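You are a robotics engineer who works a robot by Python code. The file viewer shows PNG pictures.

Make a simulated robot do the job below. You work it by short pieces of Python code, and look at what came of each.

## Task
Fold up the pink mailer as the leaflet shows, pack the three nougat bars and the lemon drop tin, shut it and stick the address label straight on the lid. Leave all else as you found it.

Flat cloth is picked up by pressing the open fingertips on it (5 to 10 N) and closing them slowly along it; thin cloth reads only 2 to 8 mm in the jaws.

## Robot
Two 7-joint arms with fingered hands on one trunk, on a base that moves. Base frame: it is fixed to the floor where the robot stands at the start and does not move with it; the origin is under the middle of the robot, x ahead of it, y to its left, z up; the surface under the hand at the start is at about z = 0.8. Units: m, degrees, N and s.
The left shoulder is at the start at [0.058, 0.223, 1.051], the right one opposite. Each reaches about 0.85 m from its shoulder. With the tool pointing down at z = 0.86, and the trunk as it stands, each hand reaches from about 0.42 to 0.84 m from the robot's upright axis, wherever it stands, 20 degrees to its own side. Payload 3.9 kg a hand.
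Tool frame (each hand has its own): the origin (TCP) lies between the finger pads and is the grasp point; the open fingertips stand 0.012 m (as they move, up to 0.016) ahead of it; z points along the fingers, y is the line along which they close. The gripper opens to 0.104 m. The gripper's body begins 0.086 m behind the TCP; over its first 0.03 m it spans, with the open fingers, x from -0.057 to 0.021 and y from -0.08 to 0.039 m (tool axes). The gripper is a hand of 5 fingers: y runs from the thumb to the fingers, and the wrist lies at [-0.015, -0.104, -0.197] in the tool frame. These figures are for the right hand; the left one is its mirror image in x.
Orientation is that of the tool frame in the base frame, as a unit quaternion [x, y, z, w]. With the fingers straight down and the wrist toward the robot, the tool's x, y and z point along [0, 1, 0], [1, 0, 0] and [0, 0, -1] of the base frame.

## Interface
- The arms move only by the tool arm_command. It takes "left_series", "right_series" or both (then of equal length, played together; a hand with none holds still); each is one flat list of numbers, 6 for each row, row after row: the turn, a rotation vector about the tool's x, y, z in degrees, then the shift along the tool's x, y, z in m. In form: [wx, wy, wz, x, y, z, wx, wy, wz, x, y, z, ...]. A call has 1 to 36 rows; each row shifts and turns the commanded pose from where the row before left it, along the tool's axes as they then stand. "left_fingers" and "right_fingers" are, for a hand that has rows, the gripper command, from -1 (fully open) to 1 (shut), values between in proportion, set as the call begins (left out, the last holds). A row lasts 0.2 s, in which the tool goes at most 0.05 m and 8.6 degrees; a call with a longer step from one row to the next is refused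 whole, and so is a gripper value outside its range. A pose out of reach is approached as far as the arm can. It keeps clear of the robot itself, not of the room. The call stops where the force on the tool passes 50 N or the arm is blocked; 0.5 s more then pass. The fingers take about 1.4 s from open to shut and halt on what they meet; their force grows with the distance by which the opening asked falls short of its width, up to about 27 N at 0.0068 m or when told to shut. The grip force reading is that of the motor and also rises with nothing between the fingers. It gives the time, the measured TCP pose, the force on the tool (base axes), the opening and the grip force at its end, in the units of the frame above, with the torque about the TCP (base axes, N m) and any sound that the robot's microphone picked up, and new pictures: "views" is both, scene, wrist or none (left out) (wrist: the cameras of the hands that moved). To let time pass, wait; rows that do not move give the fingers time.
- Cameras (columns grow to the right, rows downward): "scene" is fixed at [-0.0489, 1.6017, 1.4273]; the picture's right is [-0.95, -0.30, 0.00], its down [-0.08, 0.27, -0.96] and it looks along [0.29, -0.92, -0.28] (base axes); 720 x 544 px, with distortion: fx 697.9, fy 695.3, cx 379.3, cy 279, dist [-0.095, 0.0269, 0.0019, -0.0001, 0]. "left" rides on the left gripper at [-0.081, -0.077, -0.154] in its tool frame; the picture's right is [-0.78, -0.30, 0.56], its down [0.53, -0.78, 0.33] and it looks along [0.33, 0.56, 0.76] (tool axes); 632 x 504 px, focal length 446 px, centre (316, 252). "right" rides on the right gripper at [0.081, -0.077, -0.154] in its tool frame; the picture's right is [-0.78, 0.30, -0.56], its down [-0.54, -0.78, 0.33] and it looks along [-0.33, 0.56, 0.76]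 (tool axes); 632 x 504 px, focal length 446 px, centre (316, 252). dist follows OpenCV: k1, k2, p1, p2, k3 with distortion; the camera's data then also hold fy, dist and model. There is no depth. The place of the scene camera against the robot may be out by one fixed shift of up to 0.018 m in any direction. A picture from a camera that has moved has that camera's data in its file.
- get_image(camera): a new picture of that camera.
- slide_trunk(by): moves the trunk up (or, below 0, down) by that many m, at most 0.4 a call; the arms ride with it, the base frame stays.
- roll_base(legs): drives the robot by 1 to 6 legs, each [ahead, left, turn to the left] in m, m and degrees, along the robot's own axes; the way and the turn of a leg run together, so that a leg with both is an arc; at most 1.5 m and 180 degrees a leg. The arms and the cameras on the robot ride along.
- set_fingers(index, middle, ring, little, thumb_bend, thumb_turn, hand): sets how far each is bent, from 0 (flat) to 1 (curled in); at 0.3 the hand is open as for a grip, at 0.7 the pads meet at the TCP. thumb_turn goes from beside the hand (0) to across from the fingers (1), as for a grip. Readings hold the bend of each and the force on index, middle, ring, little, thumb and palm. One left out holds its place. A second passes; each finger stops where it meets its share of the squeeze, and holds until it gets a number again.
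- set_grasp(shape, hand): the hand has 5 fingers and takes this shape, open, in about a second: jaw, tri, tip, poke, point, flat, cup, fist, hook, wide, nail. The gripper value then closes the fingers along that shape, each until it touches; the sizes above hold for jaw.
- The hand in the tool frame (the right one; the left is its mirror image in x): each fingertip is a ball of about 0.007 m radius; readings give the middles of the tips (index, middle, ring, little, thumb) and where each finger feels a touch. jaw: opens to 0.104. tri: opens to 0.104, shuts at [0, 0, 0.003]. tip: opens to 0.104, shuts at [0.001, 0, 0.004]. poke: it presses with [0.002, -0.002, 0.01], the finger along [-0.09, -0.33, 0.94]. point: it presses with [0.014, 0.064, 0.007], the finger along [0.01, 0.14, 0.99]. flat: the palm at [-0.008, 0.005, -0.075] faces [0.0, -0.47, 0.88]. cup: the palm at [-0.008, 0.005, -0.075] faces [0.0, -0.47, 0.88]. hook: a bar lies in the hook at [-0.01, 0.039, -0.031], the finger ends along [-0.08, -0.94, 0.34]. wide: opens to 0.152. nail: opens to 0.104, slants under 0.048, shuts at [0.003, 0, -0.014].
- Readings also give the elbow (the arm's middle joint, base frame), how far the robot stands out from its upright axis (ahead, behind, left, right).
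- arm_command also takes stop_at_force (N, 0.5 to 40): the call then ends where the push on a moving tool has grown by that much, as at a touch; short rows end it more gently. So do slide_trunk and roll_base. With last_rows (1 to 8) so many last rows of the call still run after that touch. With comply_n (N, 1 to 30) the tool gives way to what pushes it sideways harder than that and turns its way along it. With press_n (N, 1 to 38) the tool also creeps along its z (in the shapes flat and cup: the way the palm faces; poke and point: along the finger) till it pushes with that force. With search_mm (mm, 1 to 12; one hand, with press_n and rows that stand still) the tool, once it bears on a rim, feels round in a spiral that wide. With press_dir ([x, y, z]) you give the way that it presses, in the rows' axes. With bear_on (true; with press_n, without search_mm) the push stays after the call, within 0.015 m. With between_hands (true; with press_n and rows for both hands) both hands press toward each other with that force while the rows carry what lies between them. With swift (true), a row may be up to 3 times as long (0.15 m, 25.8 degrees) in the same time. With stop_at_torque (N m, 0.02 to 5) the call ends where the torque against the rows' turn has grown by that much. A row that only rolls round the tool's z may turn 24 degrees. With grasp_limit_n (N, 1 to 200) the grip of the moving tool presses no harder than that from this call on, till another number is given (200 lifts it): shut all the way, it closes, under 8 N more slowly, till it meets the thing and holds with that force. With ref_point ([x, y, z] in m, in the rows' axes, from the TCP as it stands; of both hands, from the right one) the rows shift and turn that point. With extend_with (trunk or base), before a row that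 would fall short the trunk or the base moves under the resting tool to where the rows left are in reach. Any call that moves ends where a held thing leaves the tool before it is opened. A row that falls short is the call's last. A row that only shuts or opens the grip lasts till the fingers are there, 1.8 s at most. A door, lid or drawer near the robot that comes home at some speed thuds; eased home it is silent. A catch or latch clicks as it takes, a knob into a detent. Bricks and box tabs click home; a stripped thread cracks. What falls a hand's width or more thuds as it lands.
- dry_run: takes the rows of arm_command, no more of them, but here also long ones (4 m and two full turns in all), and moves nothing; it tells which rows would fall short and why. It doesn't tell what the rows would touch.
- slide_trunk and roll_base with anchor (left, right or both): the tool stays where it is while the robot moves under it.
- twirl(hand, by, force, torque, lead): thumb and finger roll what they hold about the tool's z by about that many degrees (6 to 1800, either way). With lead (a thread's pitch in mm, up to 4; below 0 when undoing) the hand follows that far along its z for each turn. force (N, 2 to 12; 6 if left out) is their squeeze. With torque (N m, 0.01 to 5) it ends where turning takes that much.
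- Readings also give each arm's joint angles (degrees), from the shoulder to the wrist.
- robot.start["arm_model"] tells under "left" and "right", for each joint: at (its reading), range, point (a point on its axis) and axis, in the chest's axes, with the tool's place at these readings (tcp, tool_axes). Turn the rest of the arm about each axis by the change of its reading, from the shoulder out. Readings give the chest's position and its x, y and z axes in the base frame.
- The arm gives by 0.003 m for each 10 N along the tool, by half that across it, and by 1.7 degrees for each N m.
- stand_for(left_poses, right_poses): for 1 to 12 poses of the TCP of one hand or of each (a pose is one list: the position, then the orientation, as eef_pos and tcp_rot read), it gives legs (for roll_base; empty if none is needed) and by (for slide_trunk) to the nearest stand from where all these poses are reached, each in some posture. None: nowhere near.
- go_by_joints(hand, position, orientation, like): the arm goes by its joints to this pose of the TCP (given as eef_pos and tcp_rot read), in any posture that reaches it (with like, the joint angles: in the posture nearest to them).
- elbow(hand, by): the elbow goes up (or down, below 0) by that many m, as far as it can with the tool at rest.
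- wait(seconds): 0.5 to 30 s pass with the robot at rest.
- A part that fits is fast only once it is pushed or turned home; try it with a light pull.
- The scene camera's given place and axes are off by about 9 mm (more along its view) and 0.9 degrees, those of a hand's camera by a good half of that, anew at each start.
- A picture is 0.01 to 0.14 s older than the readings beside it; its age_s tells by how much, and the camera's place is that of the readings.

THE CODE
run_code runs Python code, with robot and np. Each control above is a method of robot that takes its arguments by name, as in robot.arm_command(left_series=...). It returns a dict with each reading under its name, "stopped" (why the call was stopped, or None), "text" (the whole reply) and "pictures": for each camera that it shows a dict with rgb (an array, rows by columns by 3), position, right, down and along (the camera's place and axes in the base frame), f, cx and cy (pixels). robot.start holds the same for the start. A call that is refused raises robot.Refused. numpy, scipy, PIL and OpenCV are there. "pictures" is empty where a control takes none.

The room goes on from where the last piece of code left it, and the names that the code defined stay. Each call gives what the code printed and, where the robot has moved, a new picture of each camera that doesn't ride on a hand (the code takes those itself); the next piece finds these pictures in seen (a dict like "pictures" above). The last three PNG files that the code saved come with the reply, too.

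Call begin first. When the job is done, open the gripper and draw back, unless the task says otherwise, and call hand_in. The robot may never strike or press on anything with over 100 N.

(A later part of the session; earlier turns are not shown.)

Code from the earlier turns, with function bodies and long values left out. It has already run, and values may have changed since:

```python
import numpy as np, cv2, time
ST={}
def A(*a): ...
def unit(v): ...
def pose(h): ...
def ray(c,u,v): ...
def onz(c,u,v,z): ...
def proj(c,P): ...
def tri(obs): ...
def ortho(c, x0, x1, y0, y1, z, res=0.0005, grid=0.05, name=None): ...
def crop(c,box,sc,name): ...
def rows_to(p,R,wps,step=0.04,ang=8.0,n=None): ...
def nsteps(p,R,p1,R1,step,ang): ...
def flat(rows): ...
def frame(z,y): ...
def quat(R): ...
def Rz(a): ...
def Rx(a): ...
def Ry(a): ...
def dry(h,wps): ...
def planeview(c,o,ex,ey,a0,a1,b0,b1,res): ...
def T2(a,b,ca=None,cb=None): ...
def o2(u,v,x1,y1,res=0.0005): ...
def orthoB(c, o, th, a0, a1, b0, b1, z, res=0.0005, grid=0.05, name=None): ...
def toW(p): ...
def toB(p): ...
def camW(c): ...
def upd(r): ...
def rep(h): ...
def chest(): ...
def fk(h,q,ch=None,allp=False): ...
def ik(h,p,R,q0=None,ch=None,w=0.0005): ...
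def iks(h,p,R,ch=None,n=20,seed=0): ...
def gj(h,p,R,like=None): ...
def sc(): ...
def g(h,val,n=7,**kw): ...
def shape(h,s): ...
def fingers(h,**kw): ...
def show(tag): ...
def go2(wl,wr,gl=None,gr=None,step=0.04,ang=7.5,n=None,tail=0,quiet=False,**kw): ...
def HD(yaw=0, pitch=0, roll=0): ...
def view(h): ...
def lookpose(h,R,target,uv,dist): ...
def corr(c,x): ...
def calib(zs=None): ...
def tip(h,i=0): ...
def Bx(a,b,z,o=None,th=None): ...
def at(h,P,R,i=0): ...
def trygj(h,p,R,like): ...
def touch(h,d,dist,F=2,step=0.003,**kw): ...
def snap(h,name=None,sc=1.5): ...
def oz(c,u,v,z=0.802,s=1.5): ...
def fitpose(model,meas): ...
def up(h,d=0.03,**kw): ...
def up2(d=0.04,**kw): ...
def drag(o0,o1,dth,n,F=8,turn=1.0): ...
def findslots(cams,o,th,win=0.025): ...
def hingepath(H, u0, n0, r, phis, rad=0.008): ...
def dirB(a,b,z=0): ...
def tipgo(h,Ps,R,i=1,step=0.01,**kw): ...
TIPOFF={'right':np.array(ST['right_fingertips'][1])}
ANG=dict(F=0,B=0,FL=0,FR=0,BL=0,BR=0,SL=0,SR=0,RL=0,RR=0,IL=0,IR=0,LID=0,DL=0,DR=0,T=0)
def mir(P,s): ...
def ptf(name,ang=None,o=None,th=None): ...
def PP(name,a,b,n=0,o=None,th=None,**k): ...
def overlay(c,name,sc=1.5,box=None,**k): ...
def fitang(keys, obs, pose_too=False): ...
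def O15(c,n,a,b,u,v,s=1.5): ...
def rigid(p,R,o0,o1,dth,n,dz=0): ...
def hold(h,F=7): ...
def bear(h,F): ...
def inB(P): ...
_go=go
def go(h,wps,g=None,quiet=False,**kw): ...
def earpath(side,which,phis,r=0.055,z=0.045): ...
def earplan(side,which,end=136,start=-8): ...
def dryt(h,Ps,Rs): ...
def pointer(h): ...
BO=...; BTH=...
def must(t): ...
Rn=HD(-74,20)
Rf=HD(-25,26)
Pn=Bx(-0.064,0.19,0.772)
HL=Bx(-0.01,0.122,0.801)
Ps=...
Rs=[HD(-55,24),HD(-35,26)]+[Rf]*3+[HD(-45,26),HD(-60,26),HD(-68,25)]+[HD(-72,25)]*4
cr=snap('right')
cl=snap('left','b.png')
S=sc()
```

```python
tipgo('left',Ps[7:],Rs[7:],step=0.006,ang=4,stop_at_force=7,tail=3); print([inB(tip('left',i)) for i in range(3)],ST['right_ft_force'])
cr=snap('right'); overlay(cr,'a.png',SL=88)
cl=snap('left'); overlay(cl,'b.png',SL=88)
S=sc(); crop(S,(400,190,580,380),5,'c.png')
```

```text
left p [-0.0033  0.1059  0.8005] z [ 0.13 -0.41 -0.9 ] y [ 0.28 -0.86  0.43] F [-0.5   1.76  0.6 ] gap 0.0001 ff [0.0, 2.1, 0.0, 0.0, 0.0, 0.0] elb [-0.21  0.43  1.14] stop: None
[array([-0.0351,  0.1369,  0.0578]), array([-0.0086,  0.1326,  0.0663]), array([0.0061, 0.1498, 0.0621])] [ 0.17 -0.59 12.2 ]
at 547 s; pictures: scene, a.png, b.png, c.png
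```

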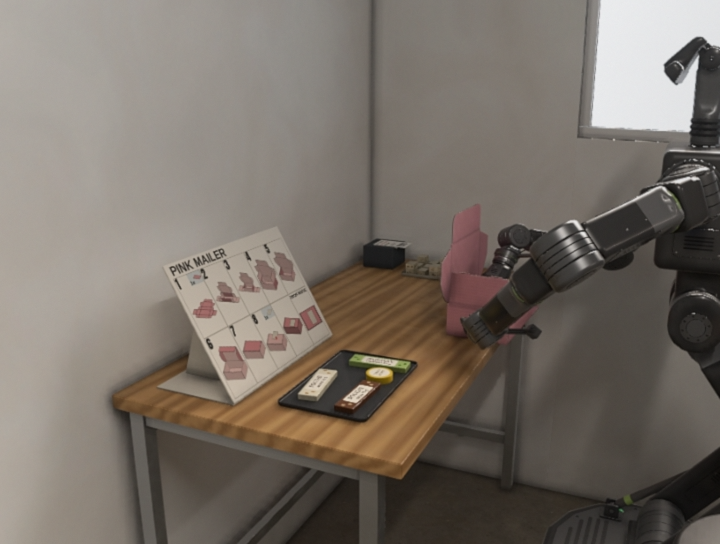

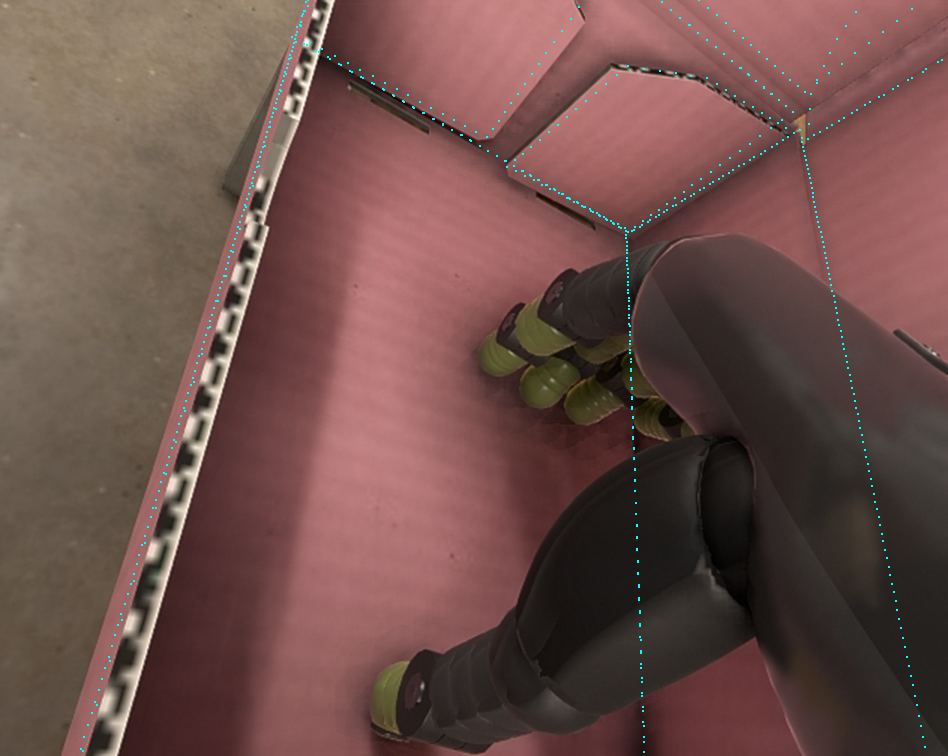

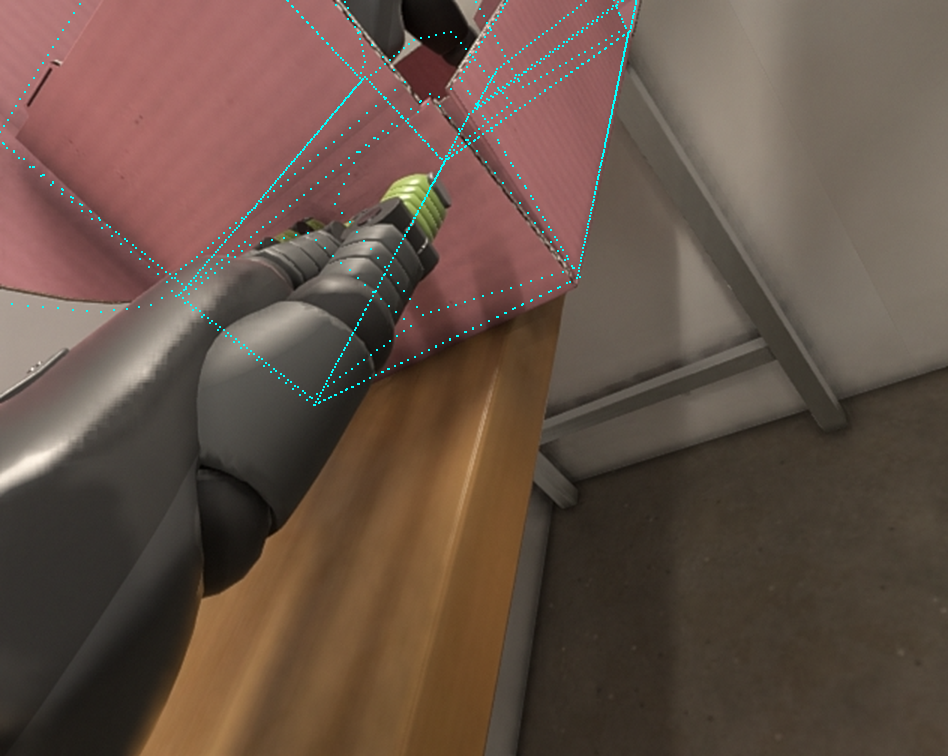

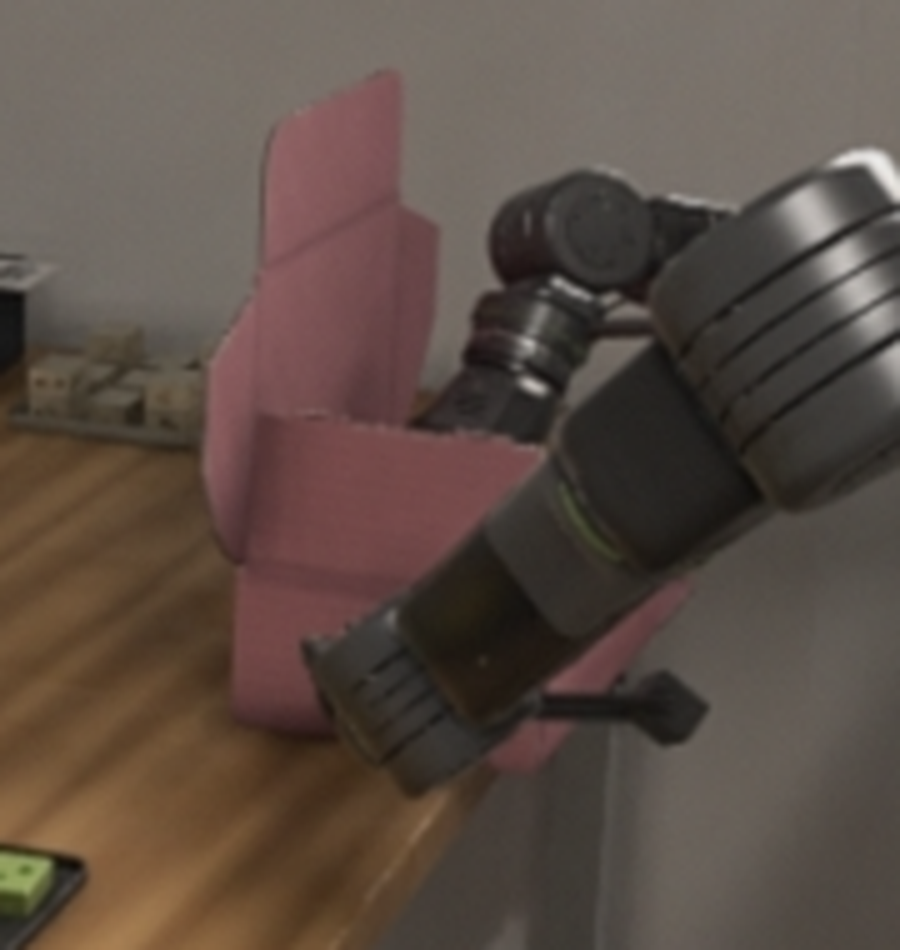

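```python
Pb=hingepath(HL,dirB(0,1),A(0,0,1),0.062,[75,60,45],rad=0.0085)
tipgo('left',Pb+[Bx(-0.01,0.21,0.838),Bx(-0.02,0.28,0.85),Bx(-0.02,0.28,0.97)],HD(-72,25),step=0.015,tail=1)
go('left',(Bx(-0.04,0.22,1.0),HD(-60,0)),quiet=True)
shape('left','jaw')
p,R=pose('right')
go('right',[(p+A(0,0,0.14),R),(Bx(-0.04,-0.22,0.98),HD(55,5))],step=0.03,quiet=True)
shape('right','flat')
cl=snap('left');cr=snap('right')
r_=findslots([cl,cr],BO,BTH)
if r_: BO,BTH=r_
ANG['SL']=52; overlay(cl,'a.png'); overlay(cr,'b.png')
```

```text
left p [-0.008   0.2513  0.9079] z [ 0.12 -0.39 -0.91] y [ 0.28 -0.87  0.41] F [ 0.12 -0.19  0.3 ] gap 0.0001 ff [0.0, 0.0, 0.0, 0.0, 0.0, 0.0] elb [-0.3   0.48  1.21] stop: None
1 slots
at 559 s; pictures: scene, a.png, b.png
```

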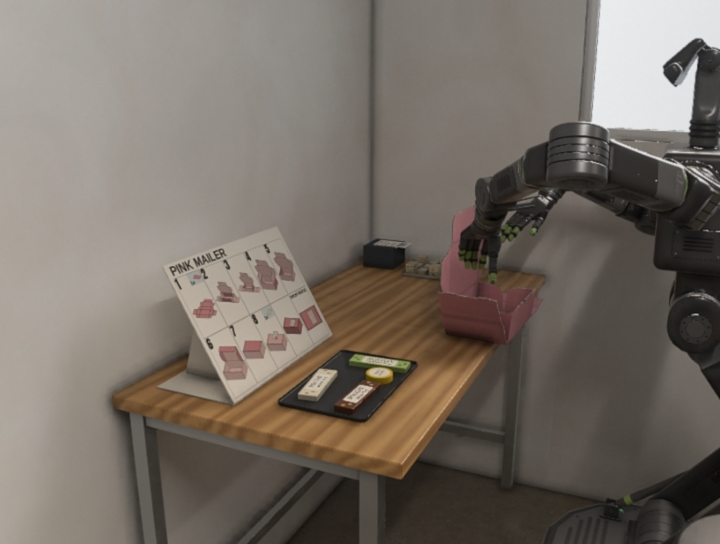

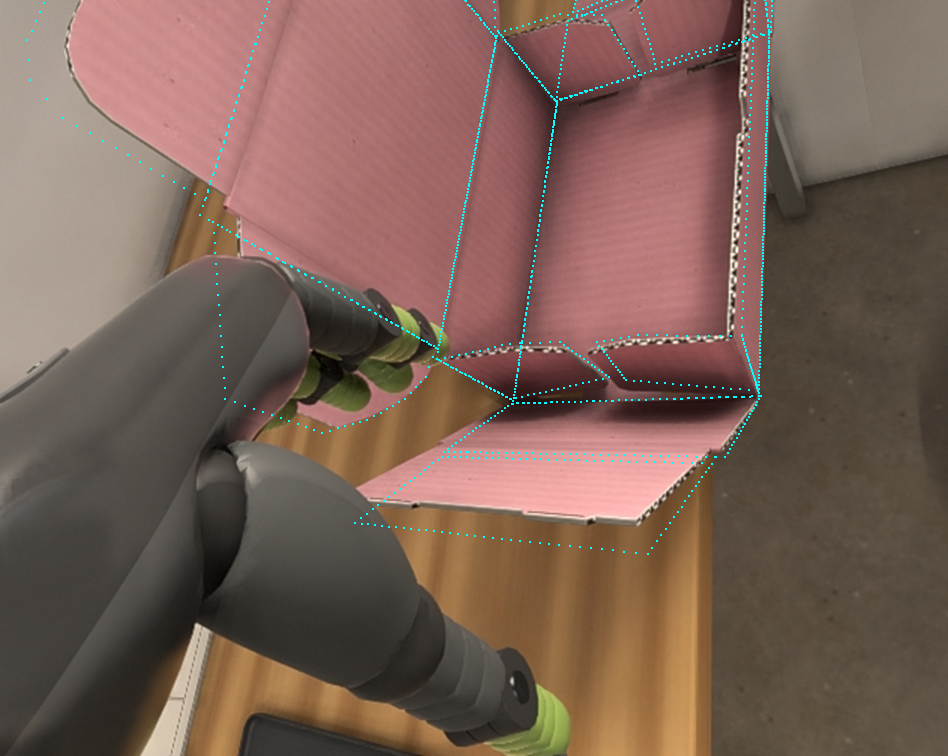

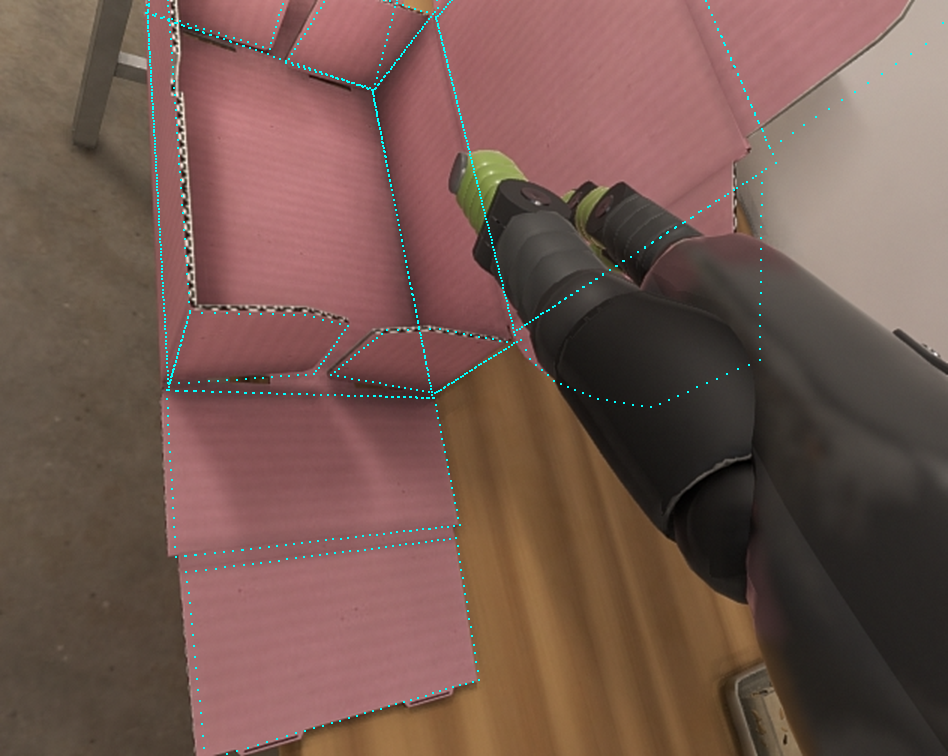

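```python
ANG['SL']=57; ANG['LID']=5; ANG['F']=85
Rh=HD(BTH-75,0)
go('left',[(Bx(-0.01,0.04,1.0),Rh),(Bx(0.0,0.02,0.92),Rh),(Bx(0.0,0.02,0.828),Rh)],g=-0.7,step=0.025,tail=1,quiet=True)
hold('left',12); print([inB(tip('left',i)) for i in range(5)])
g('right',-1,5); TIPOFF['right']=np.array(ST['right_fingertips'][1]); print(ST['right_fingertips'])
Rf=HD(25,26)
Pn=Bx(-0.053,-0.19,0.772); print(Pn)
HR=Bx(-0.01,-0.122,0.801)
Ps=[Bx(0.02,-0.24,0.90),Bx(-0.11,-0.21,0.835),Bx(-0.11,-0.20,0.772),Pn,Pn+A(0,0,0.046),Bx(-0.035,-0.2,0.823),Bx(-0.02,-0.195,0.827)]+hingepath(HR,dirB(0,-1),A(0,0,1),0.062,[40,55,70,80,89],rad=0.0085)
Rs=[HD(50,24),HD(30,26)]+[Rf]*3+[HD(42,26),HD(57,26),HD(65,25)]+[HD(70,25)]*4
must(dryt('right',Ps,Rs))
tipgo('right',Ps[:3],Rs[:3],step=0.03)
tipgo('right',Ps[3:4],Rs[3:4],step=0.01,stop_at_force=3,tail=1); print([tip('right',i) for i in range(3)])
assert not ST['stopped']
tipgo('right',Ps[4:7],Rs[4:7],step=0.006,ang=4,stop_at_force=6,tail=1); print([inB(tip('right',i)) for i in range(3)])
cr=snap('right'); overlay(cr,'a.png',SR=30)
```

```text
STOP left stopped in row 7 (left hand): the force on the tool changed by as much as was asked; the commanded pose now lies on the row's line, as far along as the tool got
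left p [ 0.0411 -0.0879  0.8144] z [ 0.01 -0.02 -1.  ] y [ 0.22 -0.97  0.02] F [-1.59  1.64 14.8 ] gap 0.0901 ff [0.0, 12.7, 0.0, 0.1, 1.5, 0.1] elb [-0.08  0.25  1.18] stop: None
[array([ 0.0083, -0.0321,  0.0106]), array([ 0.0254, -0.0268,  0.0102]), array([ 0.04  , -0.0241,  0.013 ]), array([ 0.0551, -0.0183,  0.0312]), array([-0.0124,  0.0701,  0.0092])]
[[0.0112, 0.0959, -0.0253], [-0.0111, 0.1059, -0.0192], [-0.0328, 0.0974, -0.0244], [-0.0537, 0.0721, -0.033], [0.0405, 0.0567, -0.0477]]
[-0.0199 -0.2949  0.772 ]
right p [-0.1618 -0.33    0.7094] z [ 0.4   0.19 -0.9 ] y [0.81 0.38 0.44] F [ 0.11 -0.99 -0.5 ] gap 0.0959 ff [0.1, 0.0, 0.0, 0.0, 0.0, 0.1] elb [-0.59 -0.35  0.96] stop: None
right p [-0.1035 -0.3217  0.7081] z [ 0.4   0.18 -0.9 ] y [0.81 0.38 0.44] F [ 0.38  0.24 -0.3 ] gap 0.0959 ff [0.1, 0.0, 0.0, 0.1, 0.0, 0.0] elb [-0.54 -0.37  0.93] stop: None
[array([-0.0404, -0.2794,  0.7729]), array([-0.0204, -0.2947,  0.7719]), array([-0.0202, -0.3185,  0.7729])]
right p [-0.041  -0.3686  0.7621] z [ 0.24  0.36 -0.9 ] y [0.49 0.75 0.44] F [-1.05 -0.52 -0.6 ] gap 0.0959 ff [1.1, 0.0, 0.0, 0.1, 0.0, 0.1] elb [-0.42 -0.47  0.95] stop: None
[array([-0.0409, -0.1934,  0.0247]), array([-0.0169, -0.1959,  0.0245]), array([-0.0035, -0.2156,  0.0255])]
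at 583 s; pictures: scene, a.png
```

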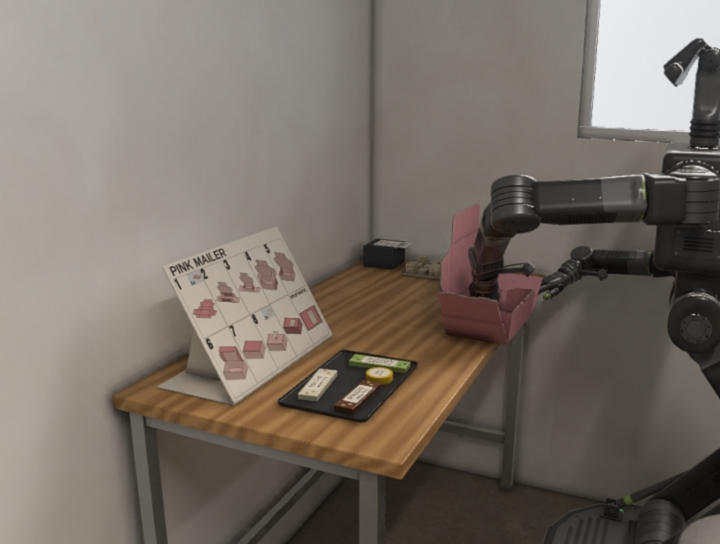

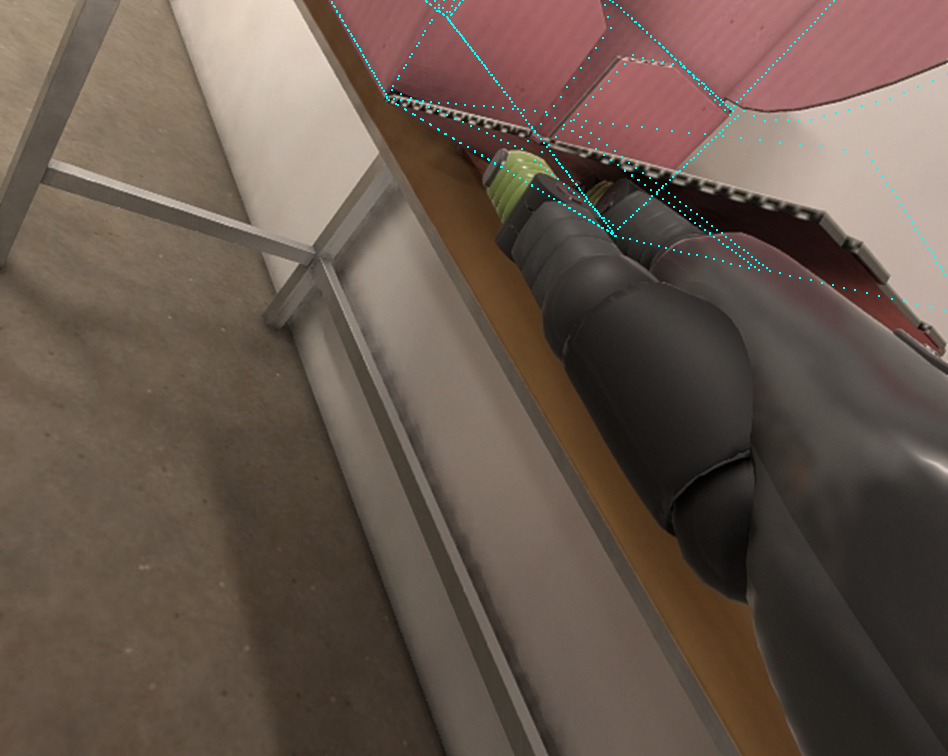

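```python
tipgo('right',Ps[7:],Rs[7:],step=0.006,ang=4,stop_at_force=7,tail=3); print([inB(tip('right',i)) for i in range(3)],ST['left_ft_force'])
cl=snap('left'); overlay(cl,'a.png',SR=88)
Pb=hingepath(HR,dirB(0,-1),A(0,0,1),0.062,[75,60,45],rad=0.0085)
tipgo('right',Pb+[Bx(-0.01,-0.21,0.838),Bx(-0.02,-0.25,0.85)],HD(68,25),step=0.015,tail=1)
p,R=pose('left')
go('left',(p+A(0,0,0.012),R),quiet=True)
go('left',(Bx(0.0,0.052,0.826),Rh),g=-0.3,step=0.01,tail=2,quiet=True)
hold('left',12); print([inB(tip('left',i)) for i in range(5)])
def rollgeo(S,f,r=0.052,zt=0.028):
    S=np.radians(S); f=np.radians(f)
    e=lambda a:A(-np.cos(a),np.sin(a))   # direction at angle a from flat outward, in (w inward,z)
    H2=0.079*e(S)+0.007*e(S+f/2); d=e(S+f); n=e(S+f-np.pi/2)
    return H2+r*d+0.0085*n, A(-0.0095,zt)
def rollpose(h,S,f,pmax=55,a0=-0.012,dyaw=0,back=0,Dmax=0.10,r=0.052,zt=0.028):
    s=1 if h=='left' else -1
    F,T=rollgeo(S,f,r,zt); v=F-T; pit=np.degrees(np.arctan2(v[1],v[0])); D=np.linalg.norm(v)
    if pit>pmax or S<89: pit=pmax; D=Dmax
    y=A(np.cos(np.radians(pit)),np.sin(np.radians(pit))); z=A(y[1],-y[0])
    C=F-y*D/2-z*0.003-A(back,0)
    return Bx(a0,s*(0.122-C[0]),0.801+C[1]),HD(BTH-s*(90-dyaw),pit),(0.0335-D/2)/0.0255
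wps=[rollpose('right',57,0,45,dyaw=14,back=0.02),rollpose('right',73,15,50,dyaw=10),rollpose('right',90,30,dyaw=6)]+[rollpose('right',90,f) for f in (60,90,120,150,180)]
for p,R,gv in wps:
    q,e,a,pts=ik('right',p,R); print(p,round(gv,2),q.round(),round(e,3),pts[3],pts[5])
print(dry('right',[w[:2] for w in wps]).split('\n')[0])
```

```text
right p [-0.0147 -0.3157  0.8003] z [ 0.14  0.4  -0.9 ] y [0.31 0.85 0.43] F [ 0.86 -0.51 -0.7 ] gap 0.0 ff [0.0, 1.1, 0.0, 0.0, 0.0, 0.1] elb [-0.37 -0.47  0.95] stop: None
[array([-0.0334, -0.1362,  0.0568]), array([-0.0085, -0.1308,  0.0626]), array([ 0.0088, -0.1473,  0.0628])] [ 0.23 -0.28 12.6 ]
right p [-0.0327 -0.4338  0.7891] z [ 0.16  0.39 -0.91] y [0.33 0.84 0.42] F [-1.13  0.18 -0.1 ] gap 0.0 ff [0.1, 0.1, 0.0, 0.0, 0.1, 0.0] elb [-0.36 -0.5   0.97] stop: None
STOP left stopped in row 7 (left hand): the force on the tool changed by as much as was asked; the commanded pose now lies on the row's line, as far along as the tool got
left p [ 0.0412 -0.0561  0.8138] z [ 0.   -0.01 -1.  ] y [ 0.22 -0.98  0.01] F [-1.52  1.94 11.8 ] gap 0.0674 ff [0.0, 7.7, 0.1, 0.0, 3.3, 0.0] elb [-0.09  0.28  1.18] stop: None
[array([0.005 , 0.0096, 0.0091]), array([0.0217, 0.0148, 0.0097]), array([0.0363, 0.017 , 0.0118]), array([0.0527, 0.02  , 0.0241]), array([-0.011 ,  0.0913,  0.0104])]
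[ 0.0187 -0.368   0.8789] -0.65 [ 16.  37.   6.  66. 115. -92. -91.] 0.0 [-0.309  -0.4725  0.9658] [-0.0255 -0.5772  0.9445]
[ 0.021  -0.2973  0.8987] -0.65 [ 16.  32.   3.  73. 116. -89. -87.] 0.0 [-0.305  -0.4472  0.9488] [-0.0094 -0.5139  0.9456]
[ 0.023  -0.239   0.8968] -0.65 [ 18.  25.  -0.  73. 116. -89. -89.] 0.0 [-0.2921 -0.4151  0.935 ] [ 0.0073 -0.4604  0.9244]
[ 0.0238 -0.2152  0.8802] -0.65 [ 23.  22.  -3.  66. 114. -94. -92.] 0.0 [-0.2677 -0.398   0.9375] [ 0.0313 -0.437   0.9078]
[ 0.0241 -0.2067  0.8634] -0.5 [ 22.  24.  -7.  72. 106. -89. -88.] 0.0 [-0.2707 -0.4069  0.9402] [ 0.0319 -0.4193  0.9323]
[ 0.0241 -0.2069  0.8496] -0.14 [ 24.  28. -13.  80.  96. -85. -79.] 0.0 [-0.2681 -0.4223  0.9495] [ 0.0328 -0.3941  0.9716]
[ 0.0239 -0.2137  0.8379] 0.31 [ 26.  28. -17.  86.  81. -86. -70.] 0.0 [-0.2587 -0.4228  0.9547] [ 0.0339 -0.3621  1.005 ]
[ 0.0235 -0.2252  0.8315] 0.82 [ 29.  27. -22.  90.  67. -92. -62.] 0.0 [-0.2434 -0.4169  0.9603] [ 0.0352 -0.3221  1.0328]
every row is in reach
at 596 s; pictures: scene, a.png
```

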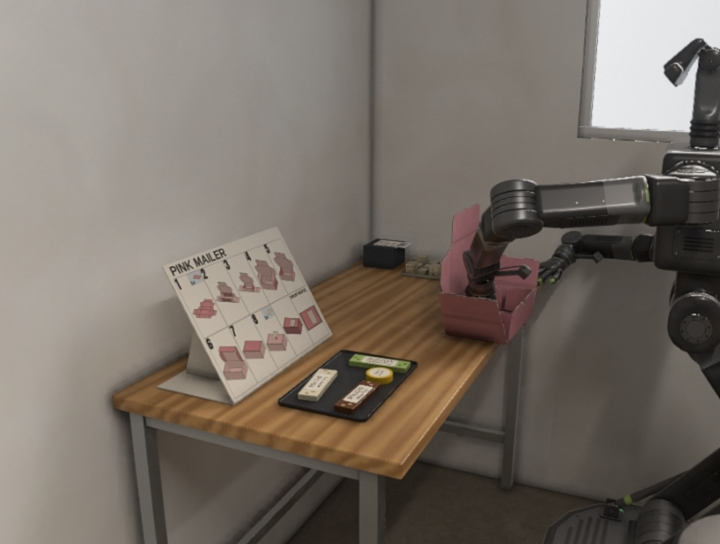

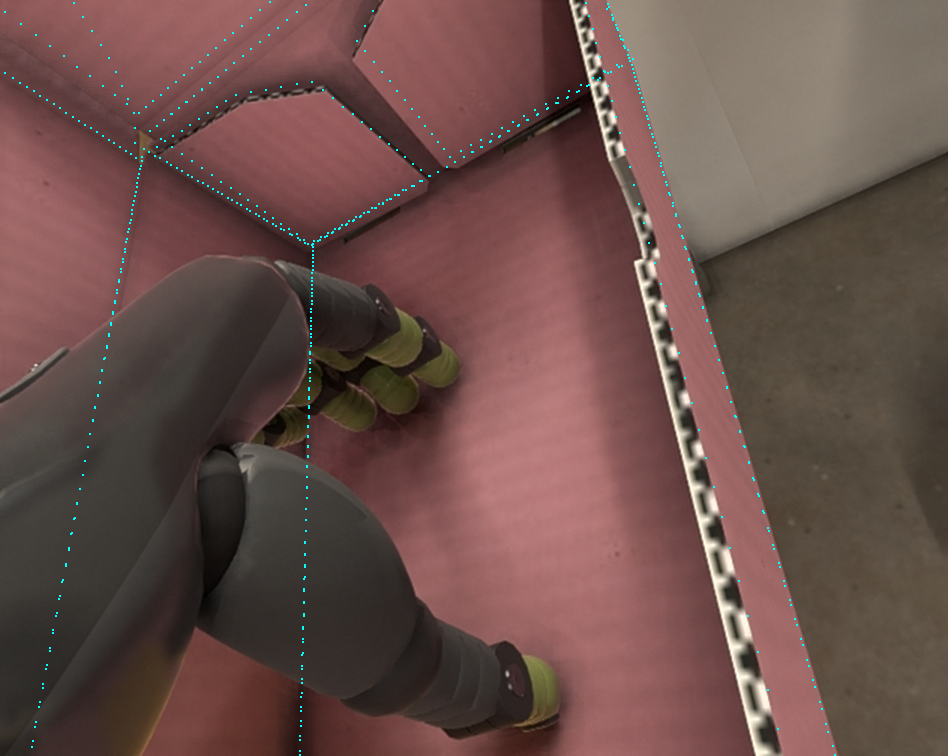

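```python
ANG['SR']=57
go('right',[(A(-0.04,-0.45,0.81),HD(62,28)),(A(-0.02,-0.43,0.885),HD(62,35))],step=0.02)
shape('right','jaw'); g('right',-0.65,4,grasp_limit_n=18)
p,R,gv=wps[0]
go('right',(p,R),step=0.015,tail=1,stop_at_force=4); print([inB(tip('right',i)) for i in range(5)])
cr=snap('right'); overlay(cr,'a.png')
go('right',[w[:2] for w in wps[1:4]],step=0.006,ang=3,tail=2,stop_at_force=7); print([inB(tip('right',i)) for i in range(5)])
cr=snap('right'); overlay(cr,'b.png',SR=90,RR=30,IR=30)
cl=snap('left'); overlay(cl,'c.png',SR=90,RR=30,IR=30)
```

```text
right p [-0.0193 -0.4311  0.8861] z [ 0.27  0.51 -0.82] y [0.38 0.72 0.57] F [ 0.5   0.05 -0.6 ] gap 0.0 ff [0.0, 0.1, 0.0, 0.1, 0.0, 0.1] elb [-0.38 -0.51  0.98] stop: None
right p [ 0.0172 -0.3655  0.878 ] z [ 0.19  0.68 -0.71] y [0.2  0.68 0.7 ] F [-1.3  -0.04  0.2 ] gap 0.0846 ff [0.0, 0.0, 0.0, 0.0, 0.1, 0.0] elb [-0.31 -0.47  0.96] stop: None
[array([-0.0097, -0.2207,  0.1092]), array([ 0.0062, -0.225 ,  0.1088]), array([ 0.0229, -0.2307,  0.1135]), array([ 0.0327, -0.2464,  0.1204]), array([-0.0222, -0.2919,  0.0395])]
right p [ 0.0247 -0.2175  0.8813] z [ 0.03  0.82 -0.57] y [0.01 0.57 0.82] F [-0.49 -1.97  1.2 ] gap 0.0859 ff [0.1, 2.0, 0.1, 0.1, 0.0, 0.1] elb [-0.27 -0.4   0.94] stop: None
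[array([-0.0169, -0.0796,  0.1191]), array([-0.0005, -0.0797,  0.1188]), array([ 0.017 , -0.082 ,  0.1233]), array([ 0.0304, -0.0959,  0.1277]), array([-0.0112, -0.1371,  0.0371])]
at 612 s; pictures: scene, a.png, b.png, c.png
```

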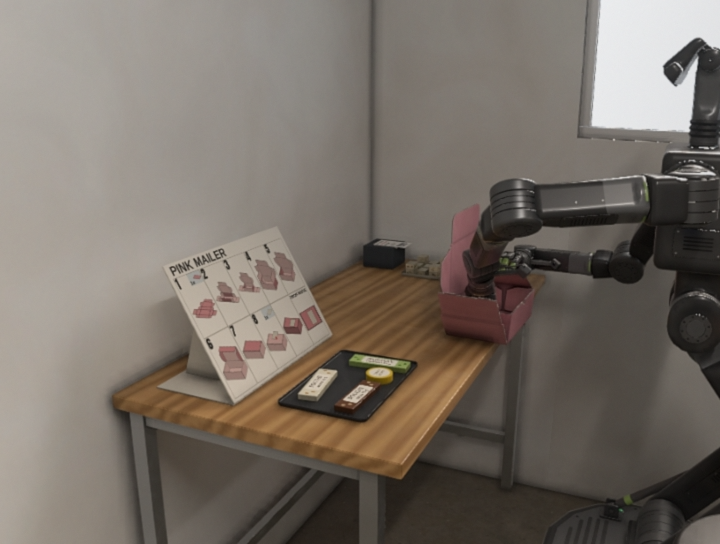

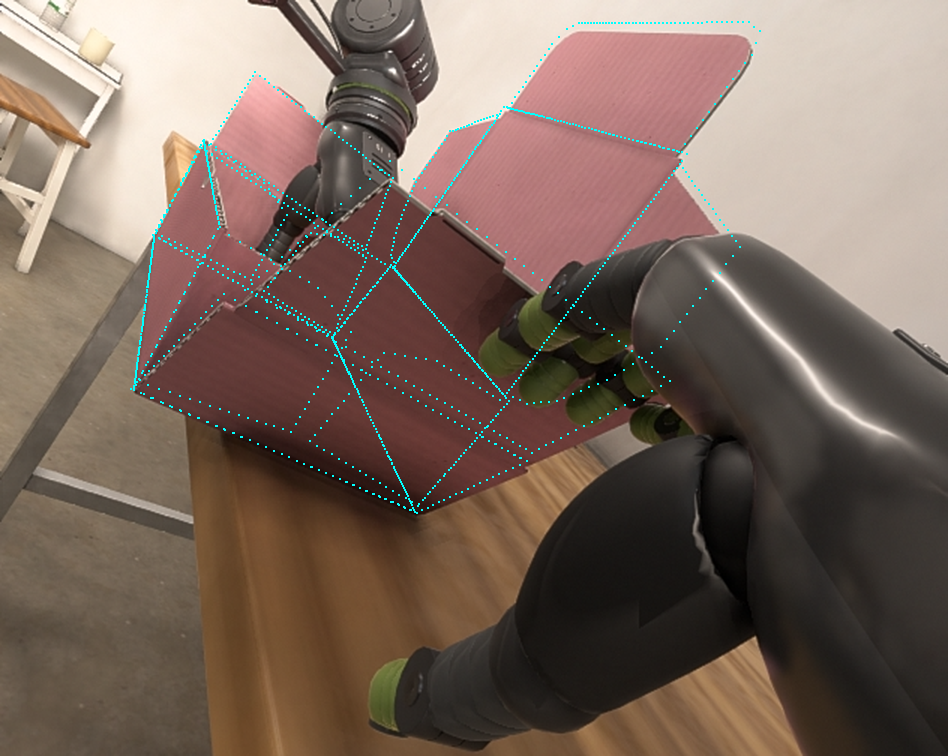

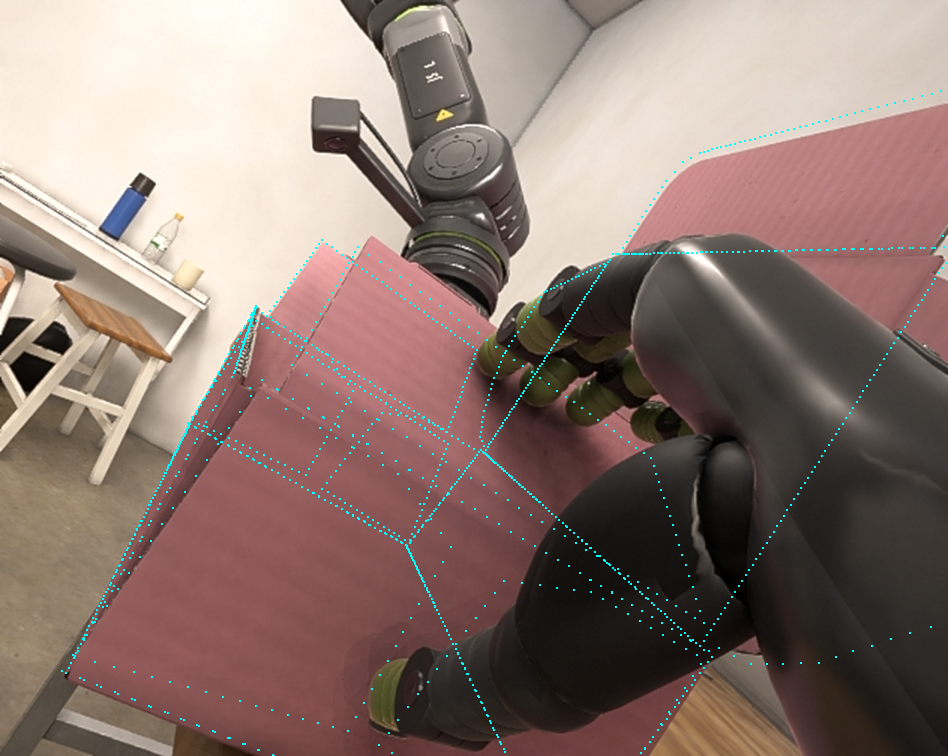

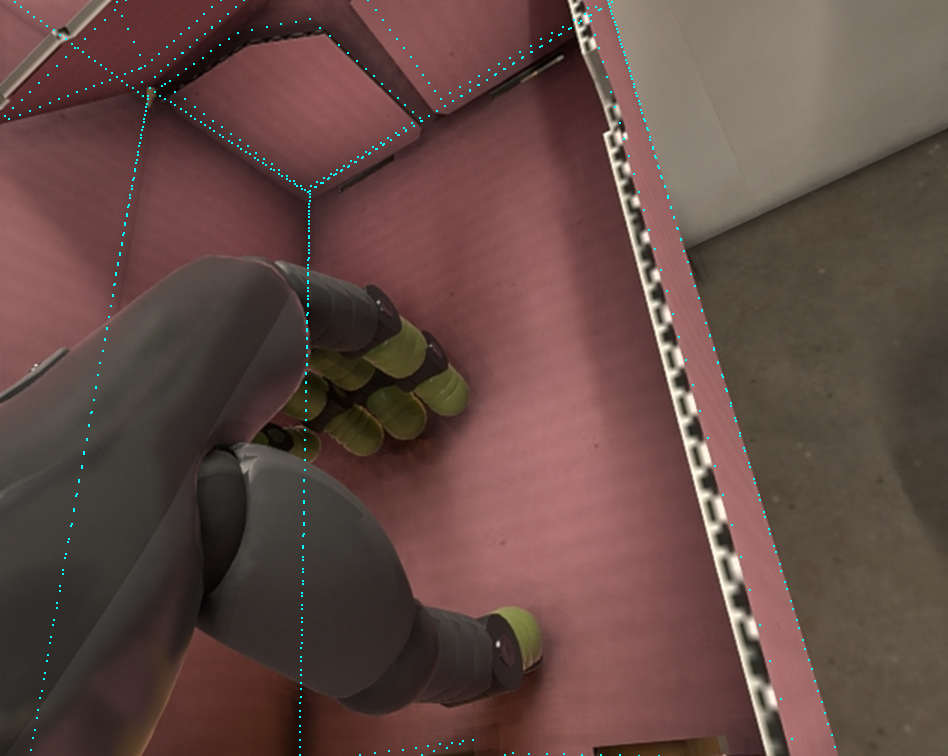

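```python
def rollstep(h,f,**k):
    p,R,gv=rollpose(h,90,f,**k)
    r=_go(h,(p,R),g=float(np.clip(gv,-1,1)),n=[2],tail=1,quiet=True)
    o='left' if h=='right' else 'right'
    print(f,'g%.2f'%gv,'F',ST[h+'_ft_force'],'ff',ST[h+'_finger forces'],'gap',ST[h+'_finger_gap'],'mid',inB(tip(h,1))[1:],'th',inB(tip(h,4))[1:],'other',ST[o+'_ft_force'],r['stopped'] or '')
    for ln in r['text'].split('\n'):
        if any(w in ln.lower() for w in('sound','click','thud','crack','short','heard')): print('   >>',ln)
for f in range(70,131,10):
    rollstep('right',f)
    if np.linalg.norm(ST['right_ft_force'])>12: break
cr=snap('right'); overlay(cr,'a.png',SR=90,RR=65,IR=65)
cl=snap('left'); overlay(cl,'b.png',SR=90,RR=65,IR=65)
```

```text
70 g-0.68 F [ 1.67 -1.43  1.8 ] ff [1.1, 1.1, 0.0, 0.1, 0.1, 0.1] gap 0.0879 mid [-0.0701  0.1109] th [-0.1317  0.0287] other [-0.58 -1.17 11.1 ] 
80 g-0.60 F [-0.32 -0.74  1.5 ] ff [1.4, 0.7, 0.2, 0.0, 1.4, 0.1] gap 0.0798 mid [-0.0655  0.0993] th [-0.1263  0.0305] other [-0.24 -1.44 12.2 ] 
90 g-0.50 F [ 1.02 -0.09  2.  ] ff [0.9, 0.6, 0.1, 0.1, 0.0, 0.0] gap 0.081 mid [-0.0644  0.0936] th [-0.1309  0.0277] other [ 0.14 -1.29 12.4 ] stopped in row 3 (right hand): the held thing left the tool; the commanded pose is now the measured one
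100 g-0.39 F [-0.02 -0.71  2.3 ] ff [0.7, 1.0, 0.0, 0.1, 0.1, 0.0] gap 0.0734 mid [-0.0628  0.083 ] th [-0.1323  0.0271] other [-0.91 -0.9  13.1 ] 
110 g-0.27 F [ 0.63 -1.14  1.8 ] ff [1.0, 0.7, 0.1, 0.0, 0.0, 0.0] gap 0.0675 mid [-0.0638  0.0722] th [-0.1323  0.0289] other [-0.12  0.19 12.8 ] 
120 g-0.14 F [ 0.78 -1.62  1.6 ] ff [0.7, 0.9, 0.4, 0.0, 3.2, 0.1] gap 0.0545 mid [-0.0691  0.06  ] th [-0.1281  0.0272] other [-0.45 -1.36 13.1 ] 
130 g0.00 F [-0.12  0.19  1.4 ] ff [0.8, 1.1, 0.1, 0.1, 1.2, 0.0] gap 0.0486 mid [-0.0695  0.0544] th [-0.1273  0.0304] other [ 0.72 -1.03 12.2 ]
at 620 s; pictures: scene, a.png, b.png
```

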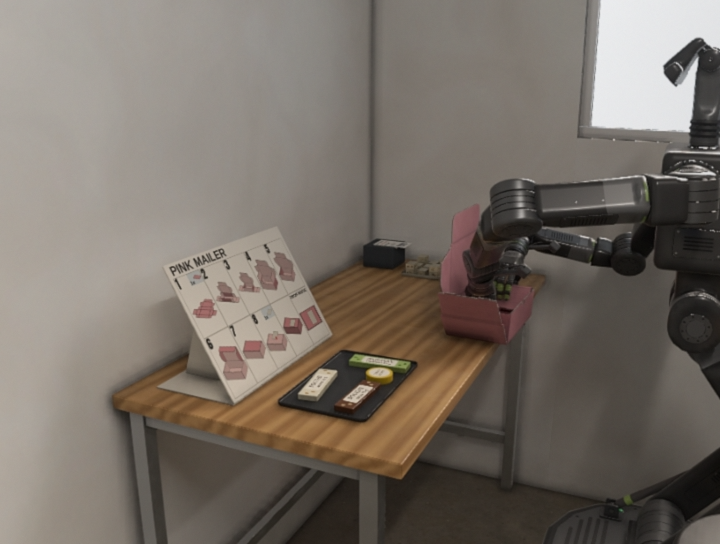

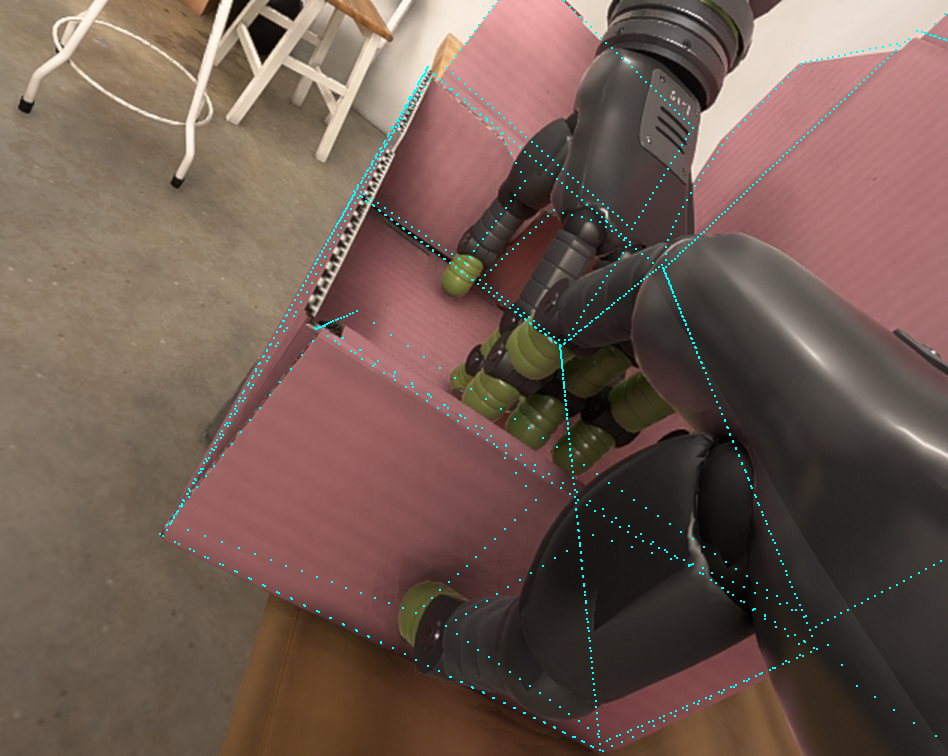

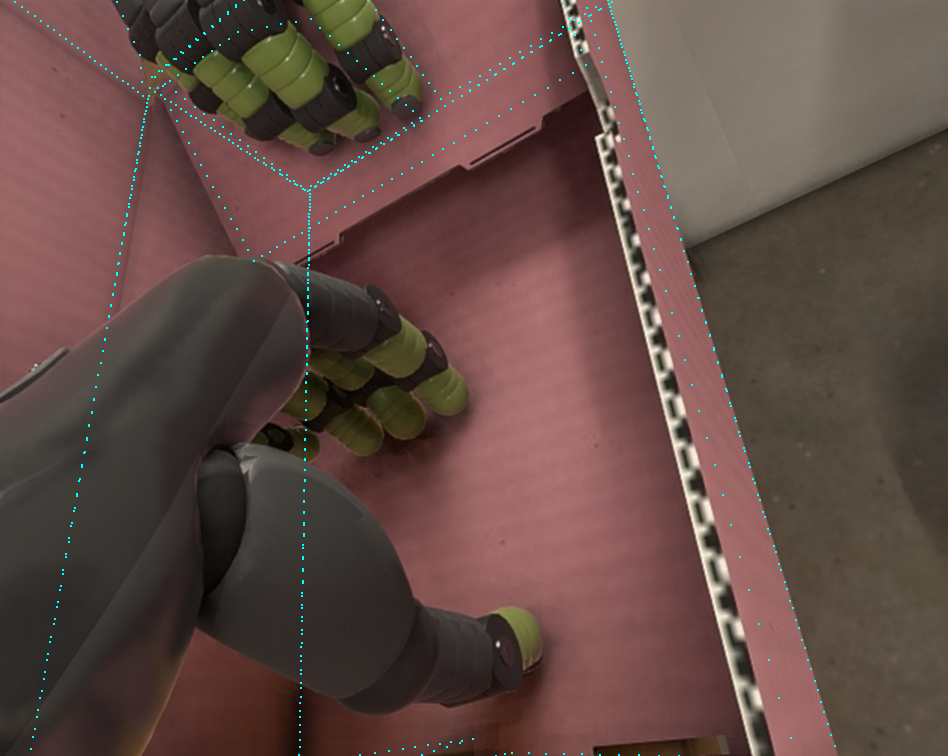

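```python
for f in (140,150,160,170,180):
    rollstep('right',f)
    if np.linalg.norm(ST['right_ft_force'])>12: break
cl=snap('left'); overlay(cl,'a.png',SR=90,RR=90,IR=90)
crop(cl,(100,0,440,200),4,'b.png')
print(ST['text'])
```

```text
140 g0.15 F [-2.03  1.08  1.7 ] ff [1.2, 1.5, 0.0, 0.0, 1.7, 0.0] gap 0.0411 mid [-0.0751  0.0464] th [-0.1276  0.0306] other [ 0.25 -0.48 12.6 ] 
150 g0.31 F [ 0.79 -0.82  1.9 ] ff [0.8, 1.3, 0.0, 0.1, 2.8, 0.1] gap 0.0297 mid [-0.0857  0.0394] th [-0.1257  0.0317] other [-0.52  0.14 10.3 ] 
160 g0.48 F [-1.05 -1.42  4.9 ] ff [1.7, 1.8, 0.0, 0.1, 4.2, 0.0] gap 0.0257 mid [-0.0917  0.0362] th [-0.1256  0.0312] other [-1.04  0.29 13.1 ] 
170 g0.65 F [-0.23  4.8   7.8 ] ff [9.8, 8.2, 0.9, 0.1, 12.2, 0.1] gap 0.0245 mid [-0.0927  0.0314] th [-0.1265  0.0299] other [ 0.29 -0.77 12.8 ] 
180 g0.82 F [ 0.35  9.6  11.3 ] ff [12.9, 10.6, 1.5, 0.1, 11.3, 0.1] gap 0.0244 mid [-0.096   0.0303] th [-0.13    0.0319] other [ 0.05 -2.31 11.9 ] 
time: 625.3
left_eef_pos: [0.1858, -0.0607, 0.8139]
left_tcp_rot: [0.998, 0.057, -0.001, 0.0]
left_ft_force: [-0.2, -2.3, 11.9]
left_still pressing with: 12
left_moment: [0.25, 0.04, 0.02]
left_finger_gap: 0.0636
left_gripper_force: 0.4
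left_shape: jaw
left_bend: [0.44, 0.44, 0.43, 0.44, 0.46, 0.99]
left_finger forces: [0.7, 1.8, 0.1, 0.0, 8.9, 0.0]
left_fingertips: [[-0.0059, 0.0402, 0.0038], [0.0109, 0.0409, 0.0031], [0.0265, 0.0417, 0.0012], [0.0431, 0.0431, -0.0111], [-0.0005, -0.0366, 0.0025]]
left_touch: [[-0.0102, 0.0429, 0.0123], [0.0088, 0.0401, 0.0109], -, -, [-0.0037, -0.0416, 0.0124]]
left_joint angles: [87.1, 20.2, -122.0, 84.7, -70.9, 21.4, 152.0]
left_elbow: [0.0931, 0.2764, 1.1805]
right_eef_pos: [0.15, -0.2234, 0.8345]
right_tcp_rot: [0.07, 0.998, -0.01, -0.001]
right_ft_force: [1.4, 9.5, 11.3]
right_moment: [0.4, -0.16, 0.08]
right_finger_gap: 0.0244
right_gripper_force: 17.7
right_shape: jaw
right_bend: [0.61, 0.61, 0.61, 0.64, 0.63, 1.0]
right_finger forces: [12.9, 10.6, 1.5, 0.1, 11.3, 0.1]
right_fingertips: [[0.0059, 0.0199, 0.0028], [-0.0111, 0.0199, 0.0028], [-0.0278, 0.0207, -0.0014], [-0.0433, 0.017, -0.0117], [0.0002, -0.0141, 0.0019]]
right_touch: [[0.0057, 0.0161, 0.0049], [-0.0119, 0.0156, 0.0054], [-0.0277, 0.0144, 0.0009], -, [-0.0005, -0.0089, 0.0015]]
right_joint angles: [31.2, 31.6, -28.1, 91.2, 72.5, -86.5, -59.7]
right_elbow: [-0.132, -0.4078, 0.9751]
right joints allow a turn about the tool's z of: [160.0, -140.0]
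trunk travel left (down, up): [-0.325, 0.066]
robot x, y, heading: [-0.2673, -0.0062, -6.0]
stands out: [0.521, 0.352, 0.399, 0.464]
chest position: [-0.2897, -0.004, 1.211]
chest axes: [[0.9945, -0.1037, -0.0167], [0.1037, 0.9946, -0.0004], [0.0166, -0.0013, 0.9999]]
at 625 s; pictures: scene, a.png, b.png
```

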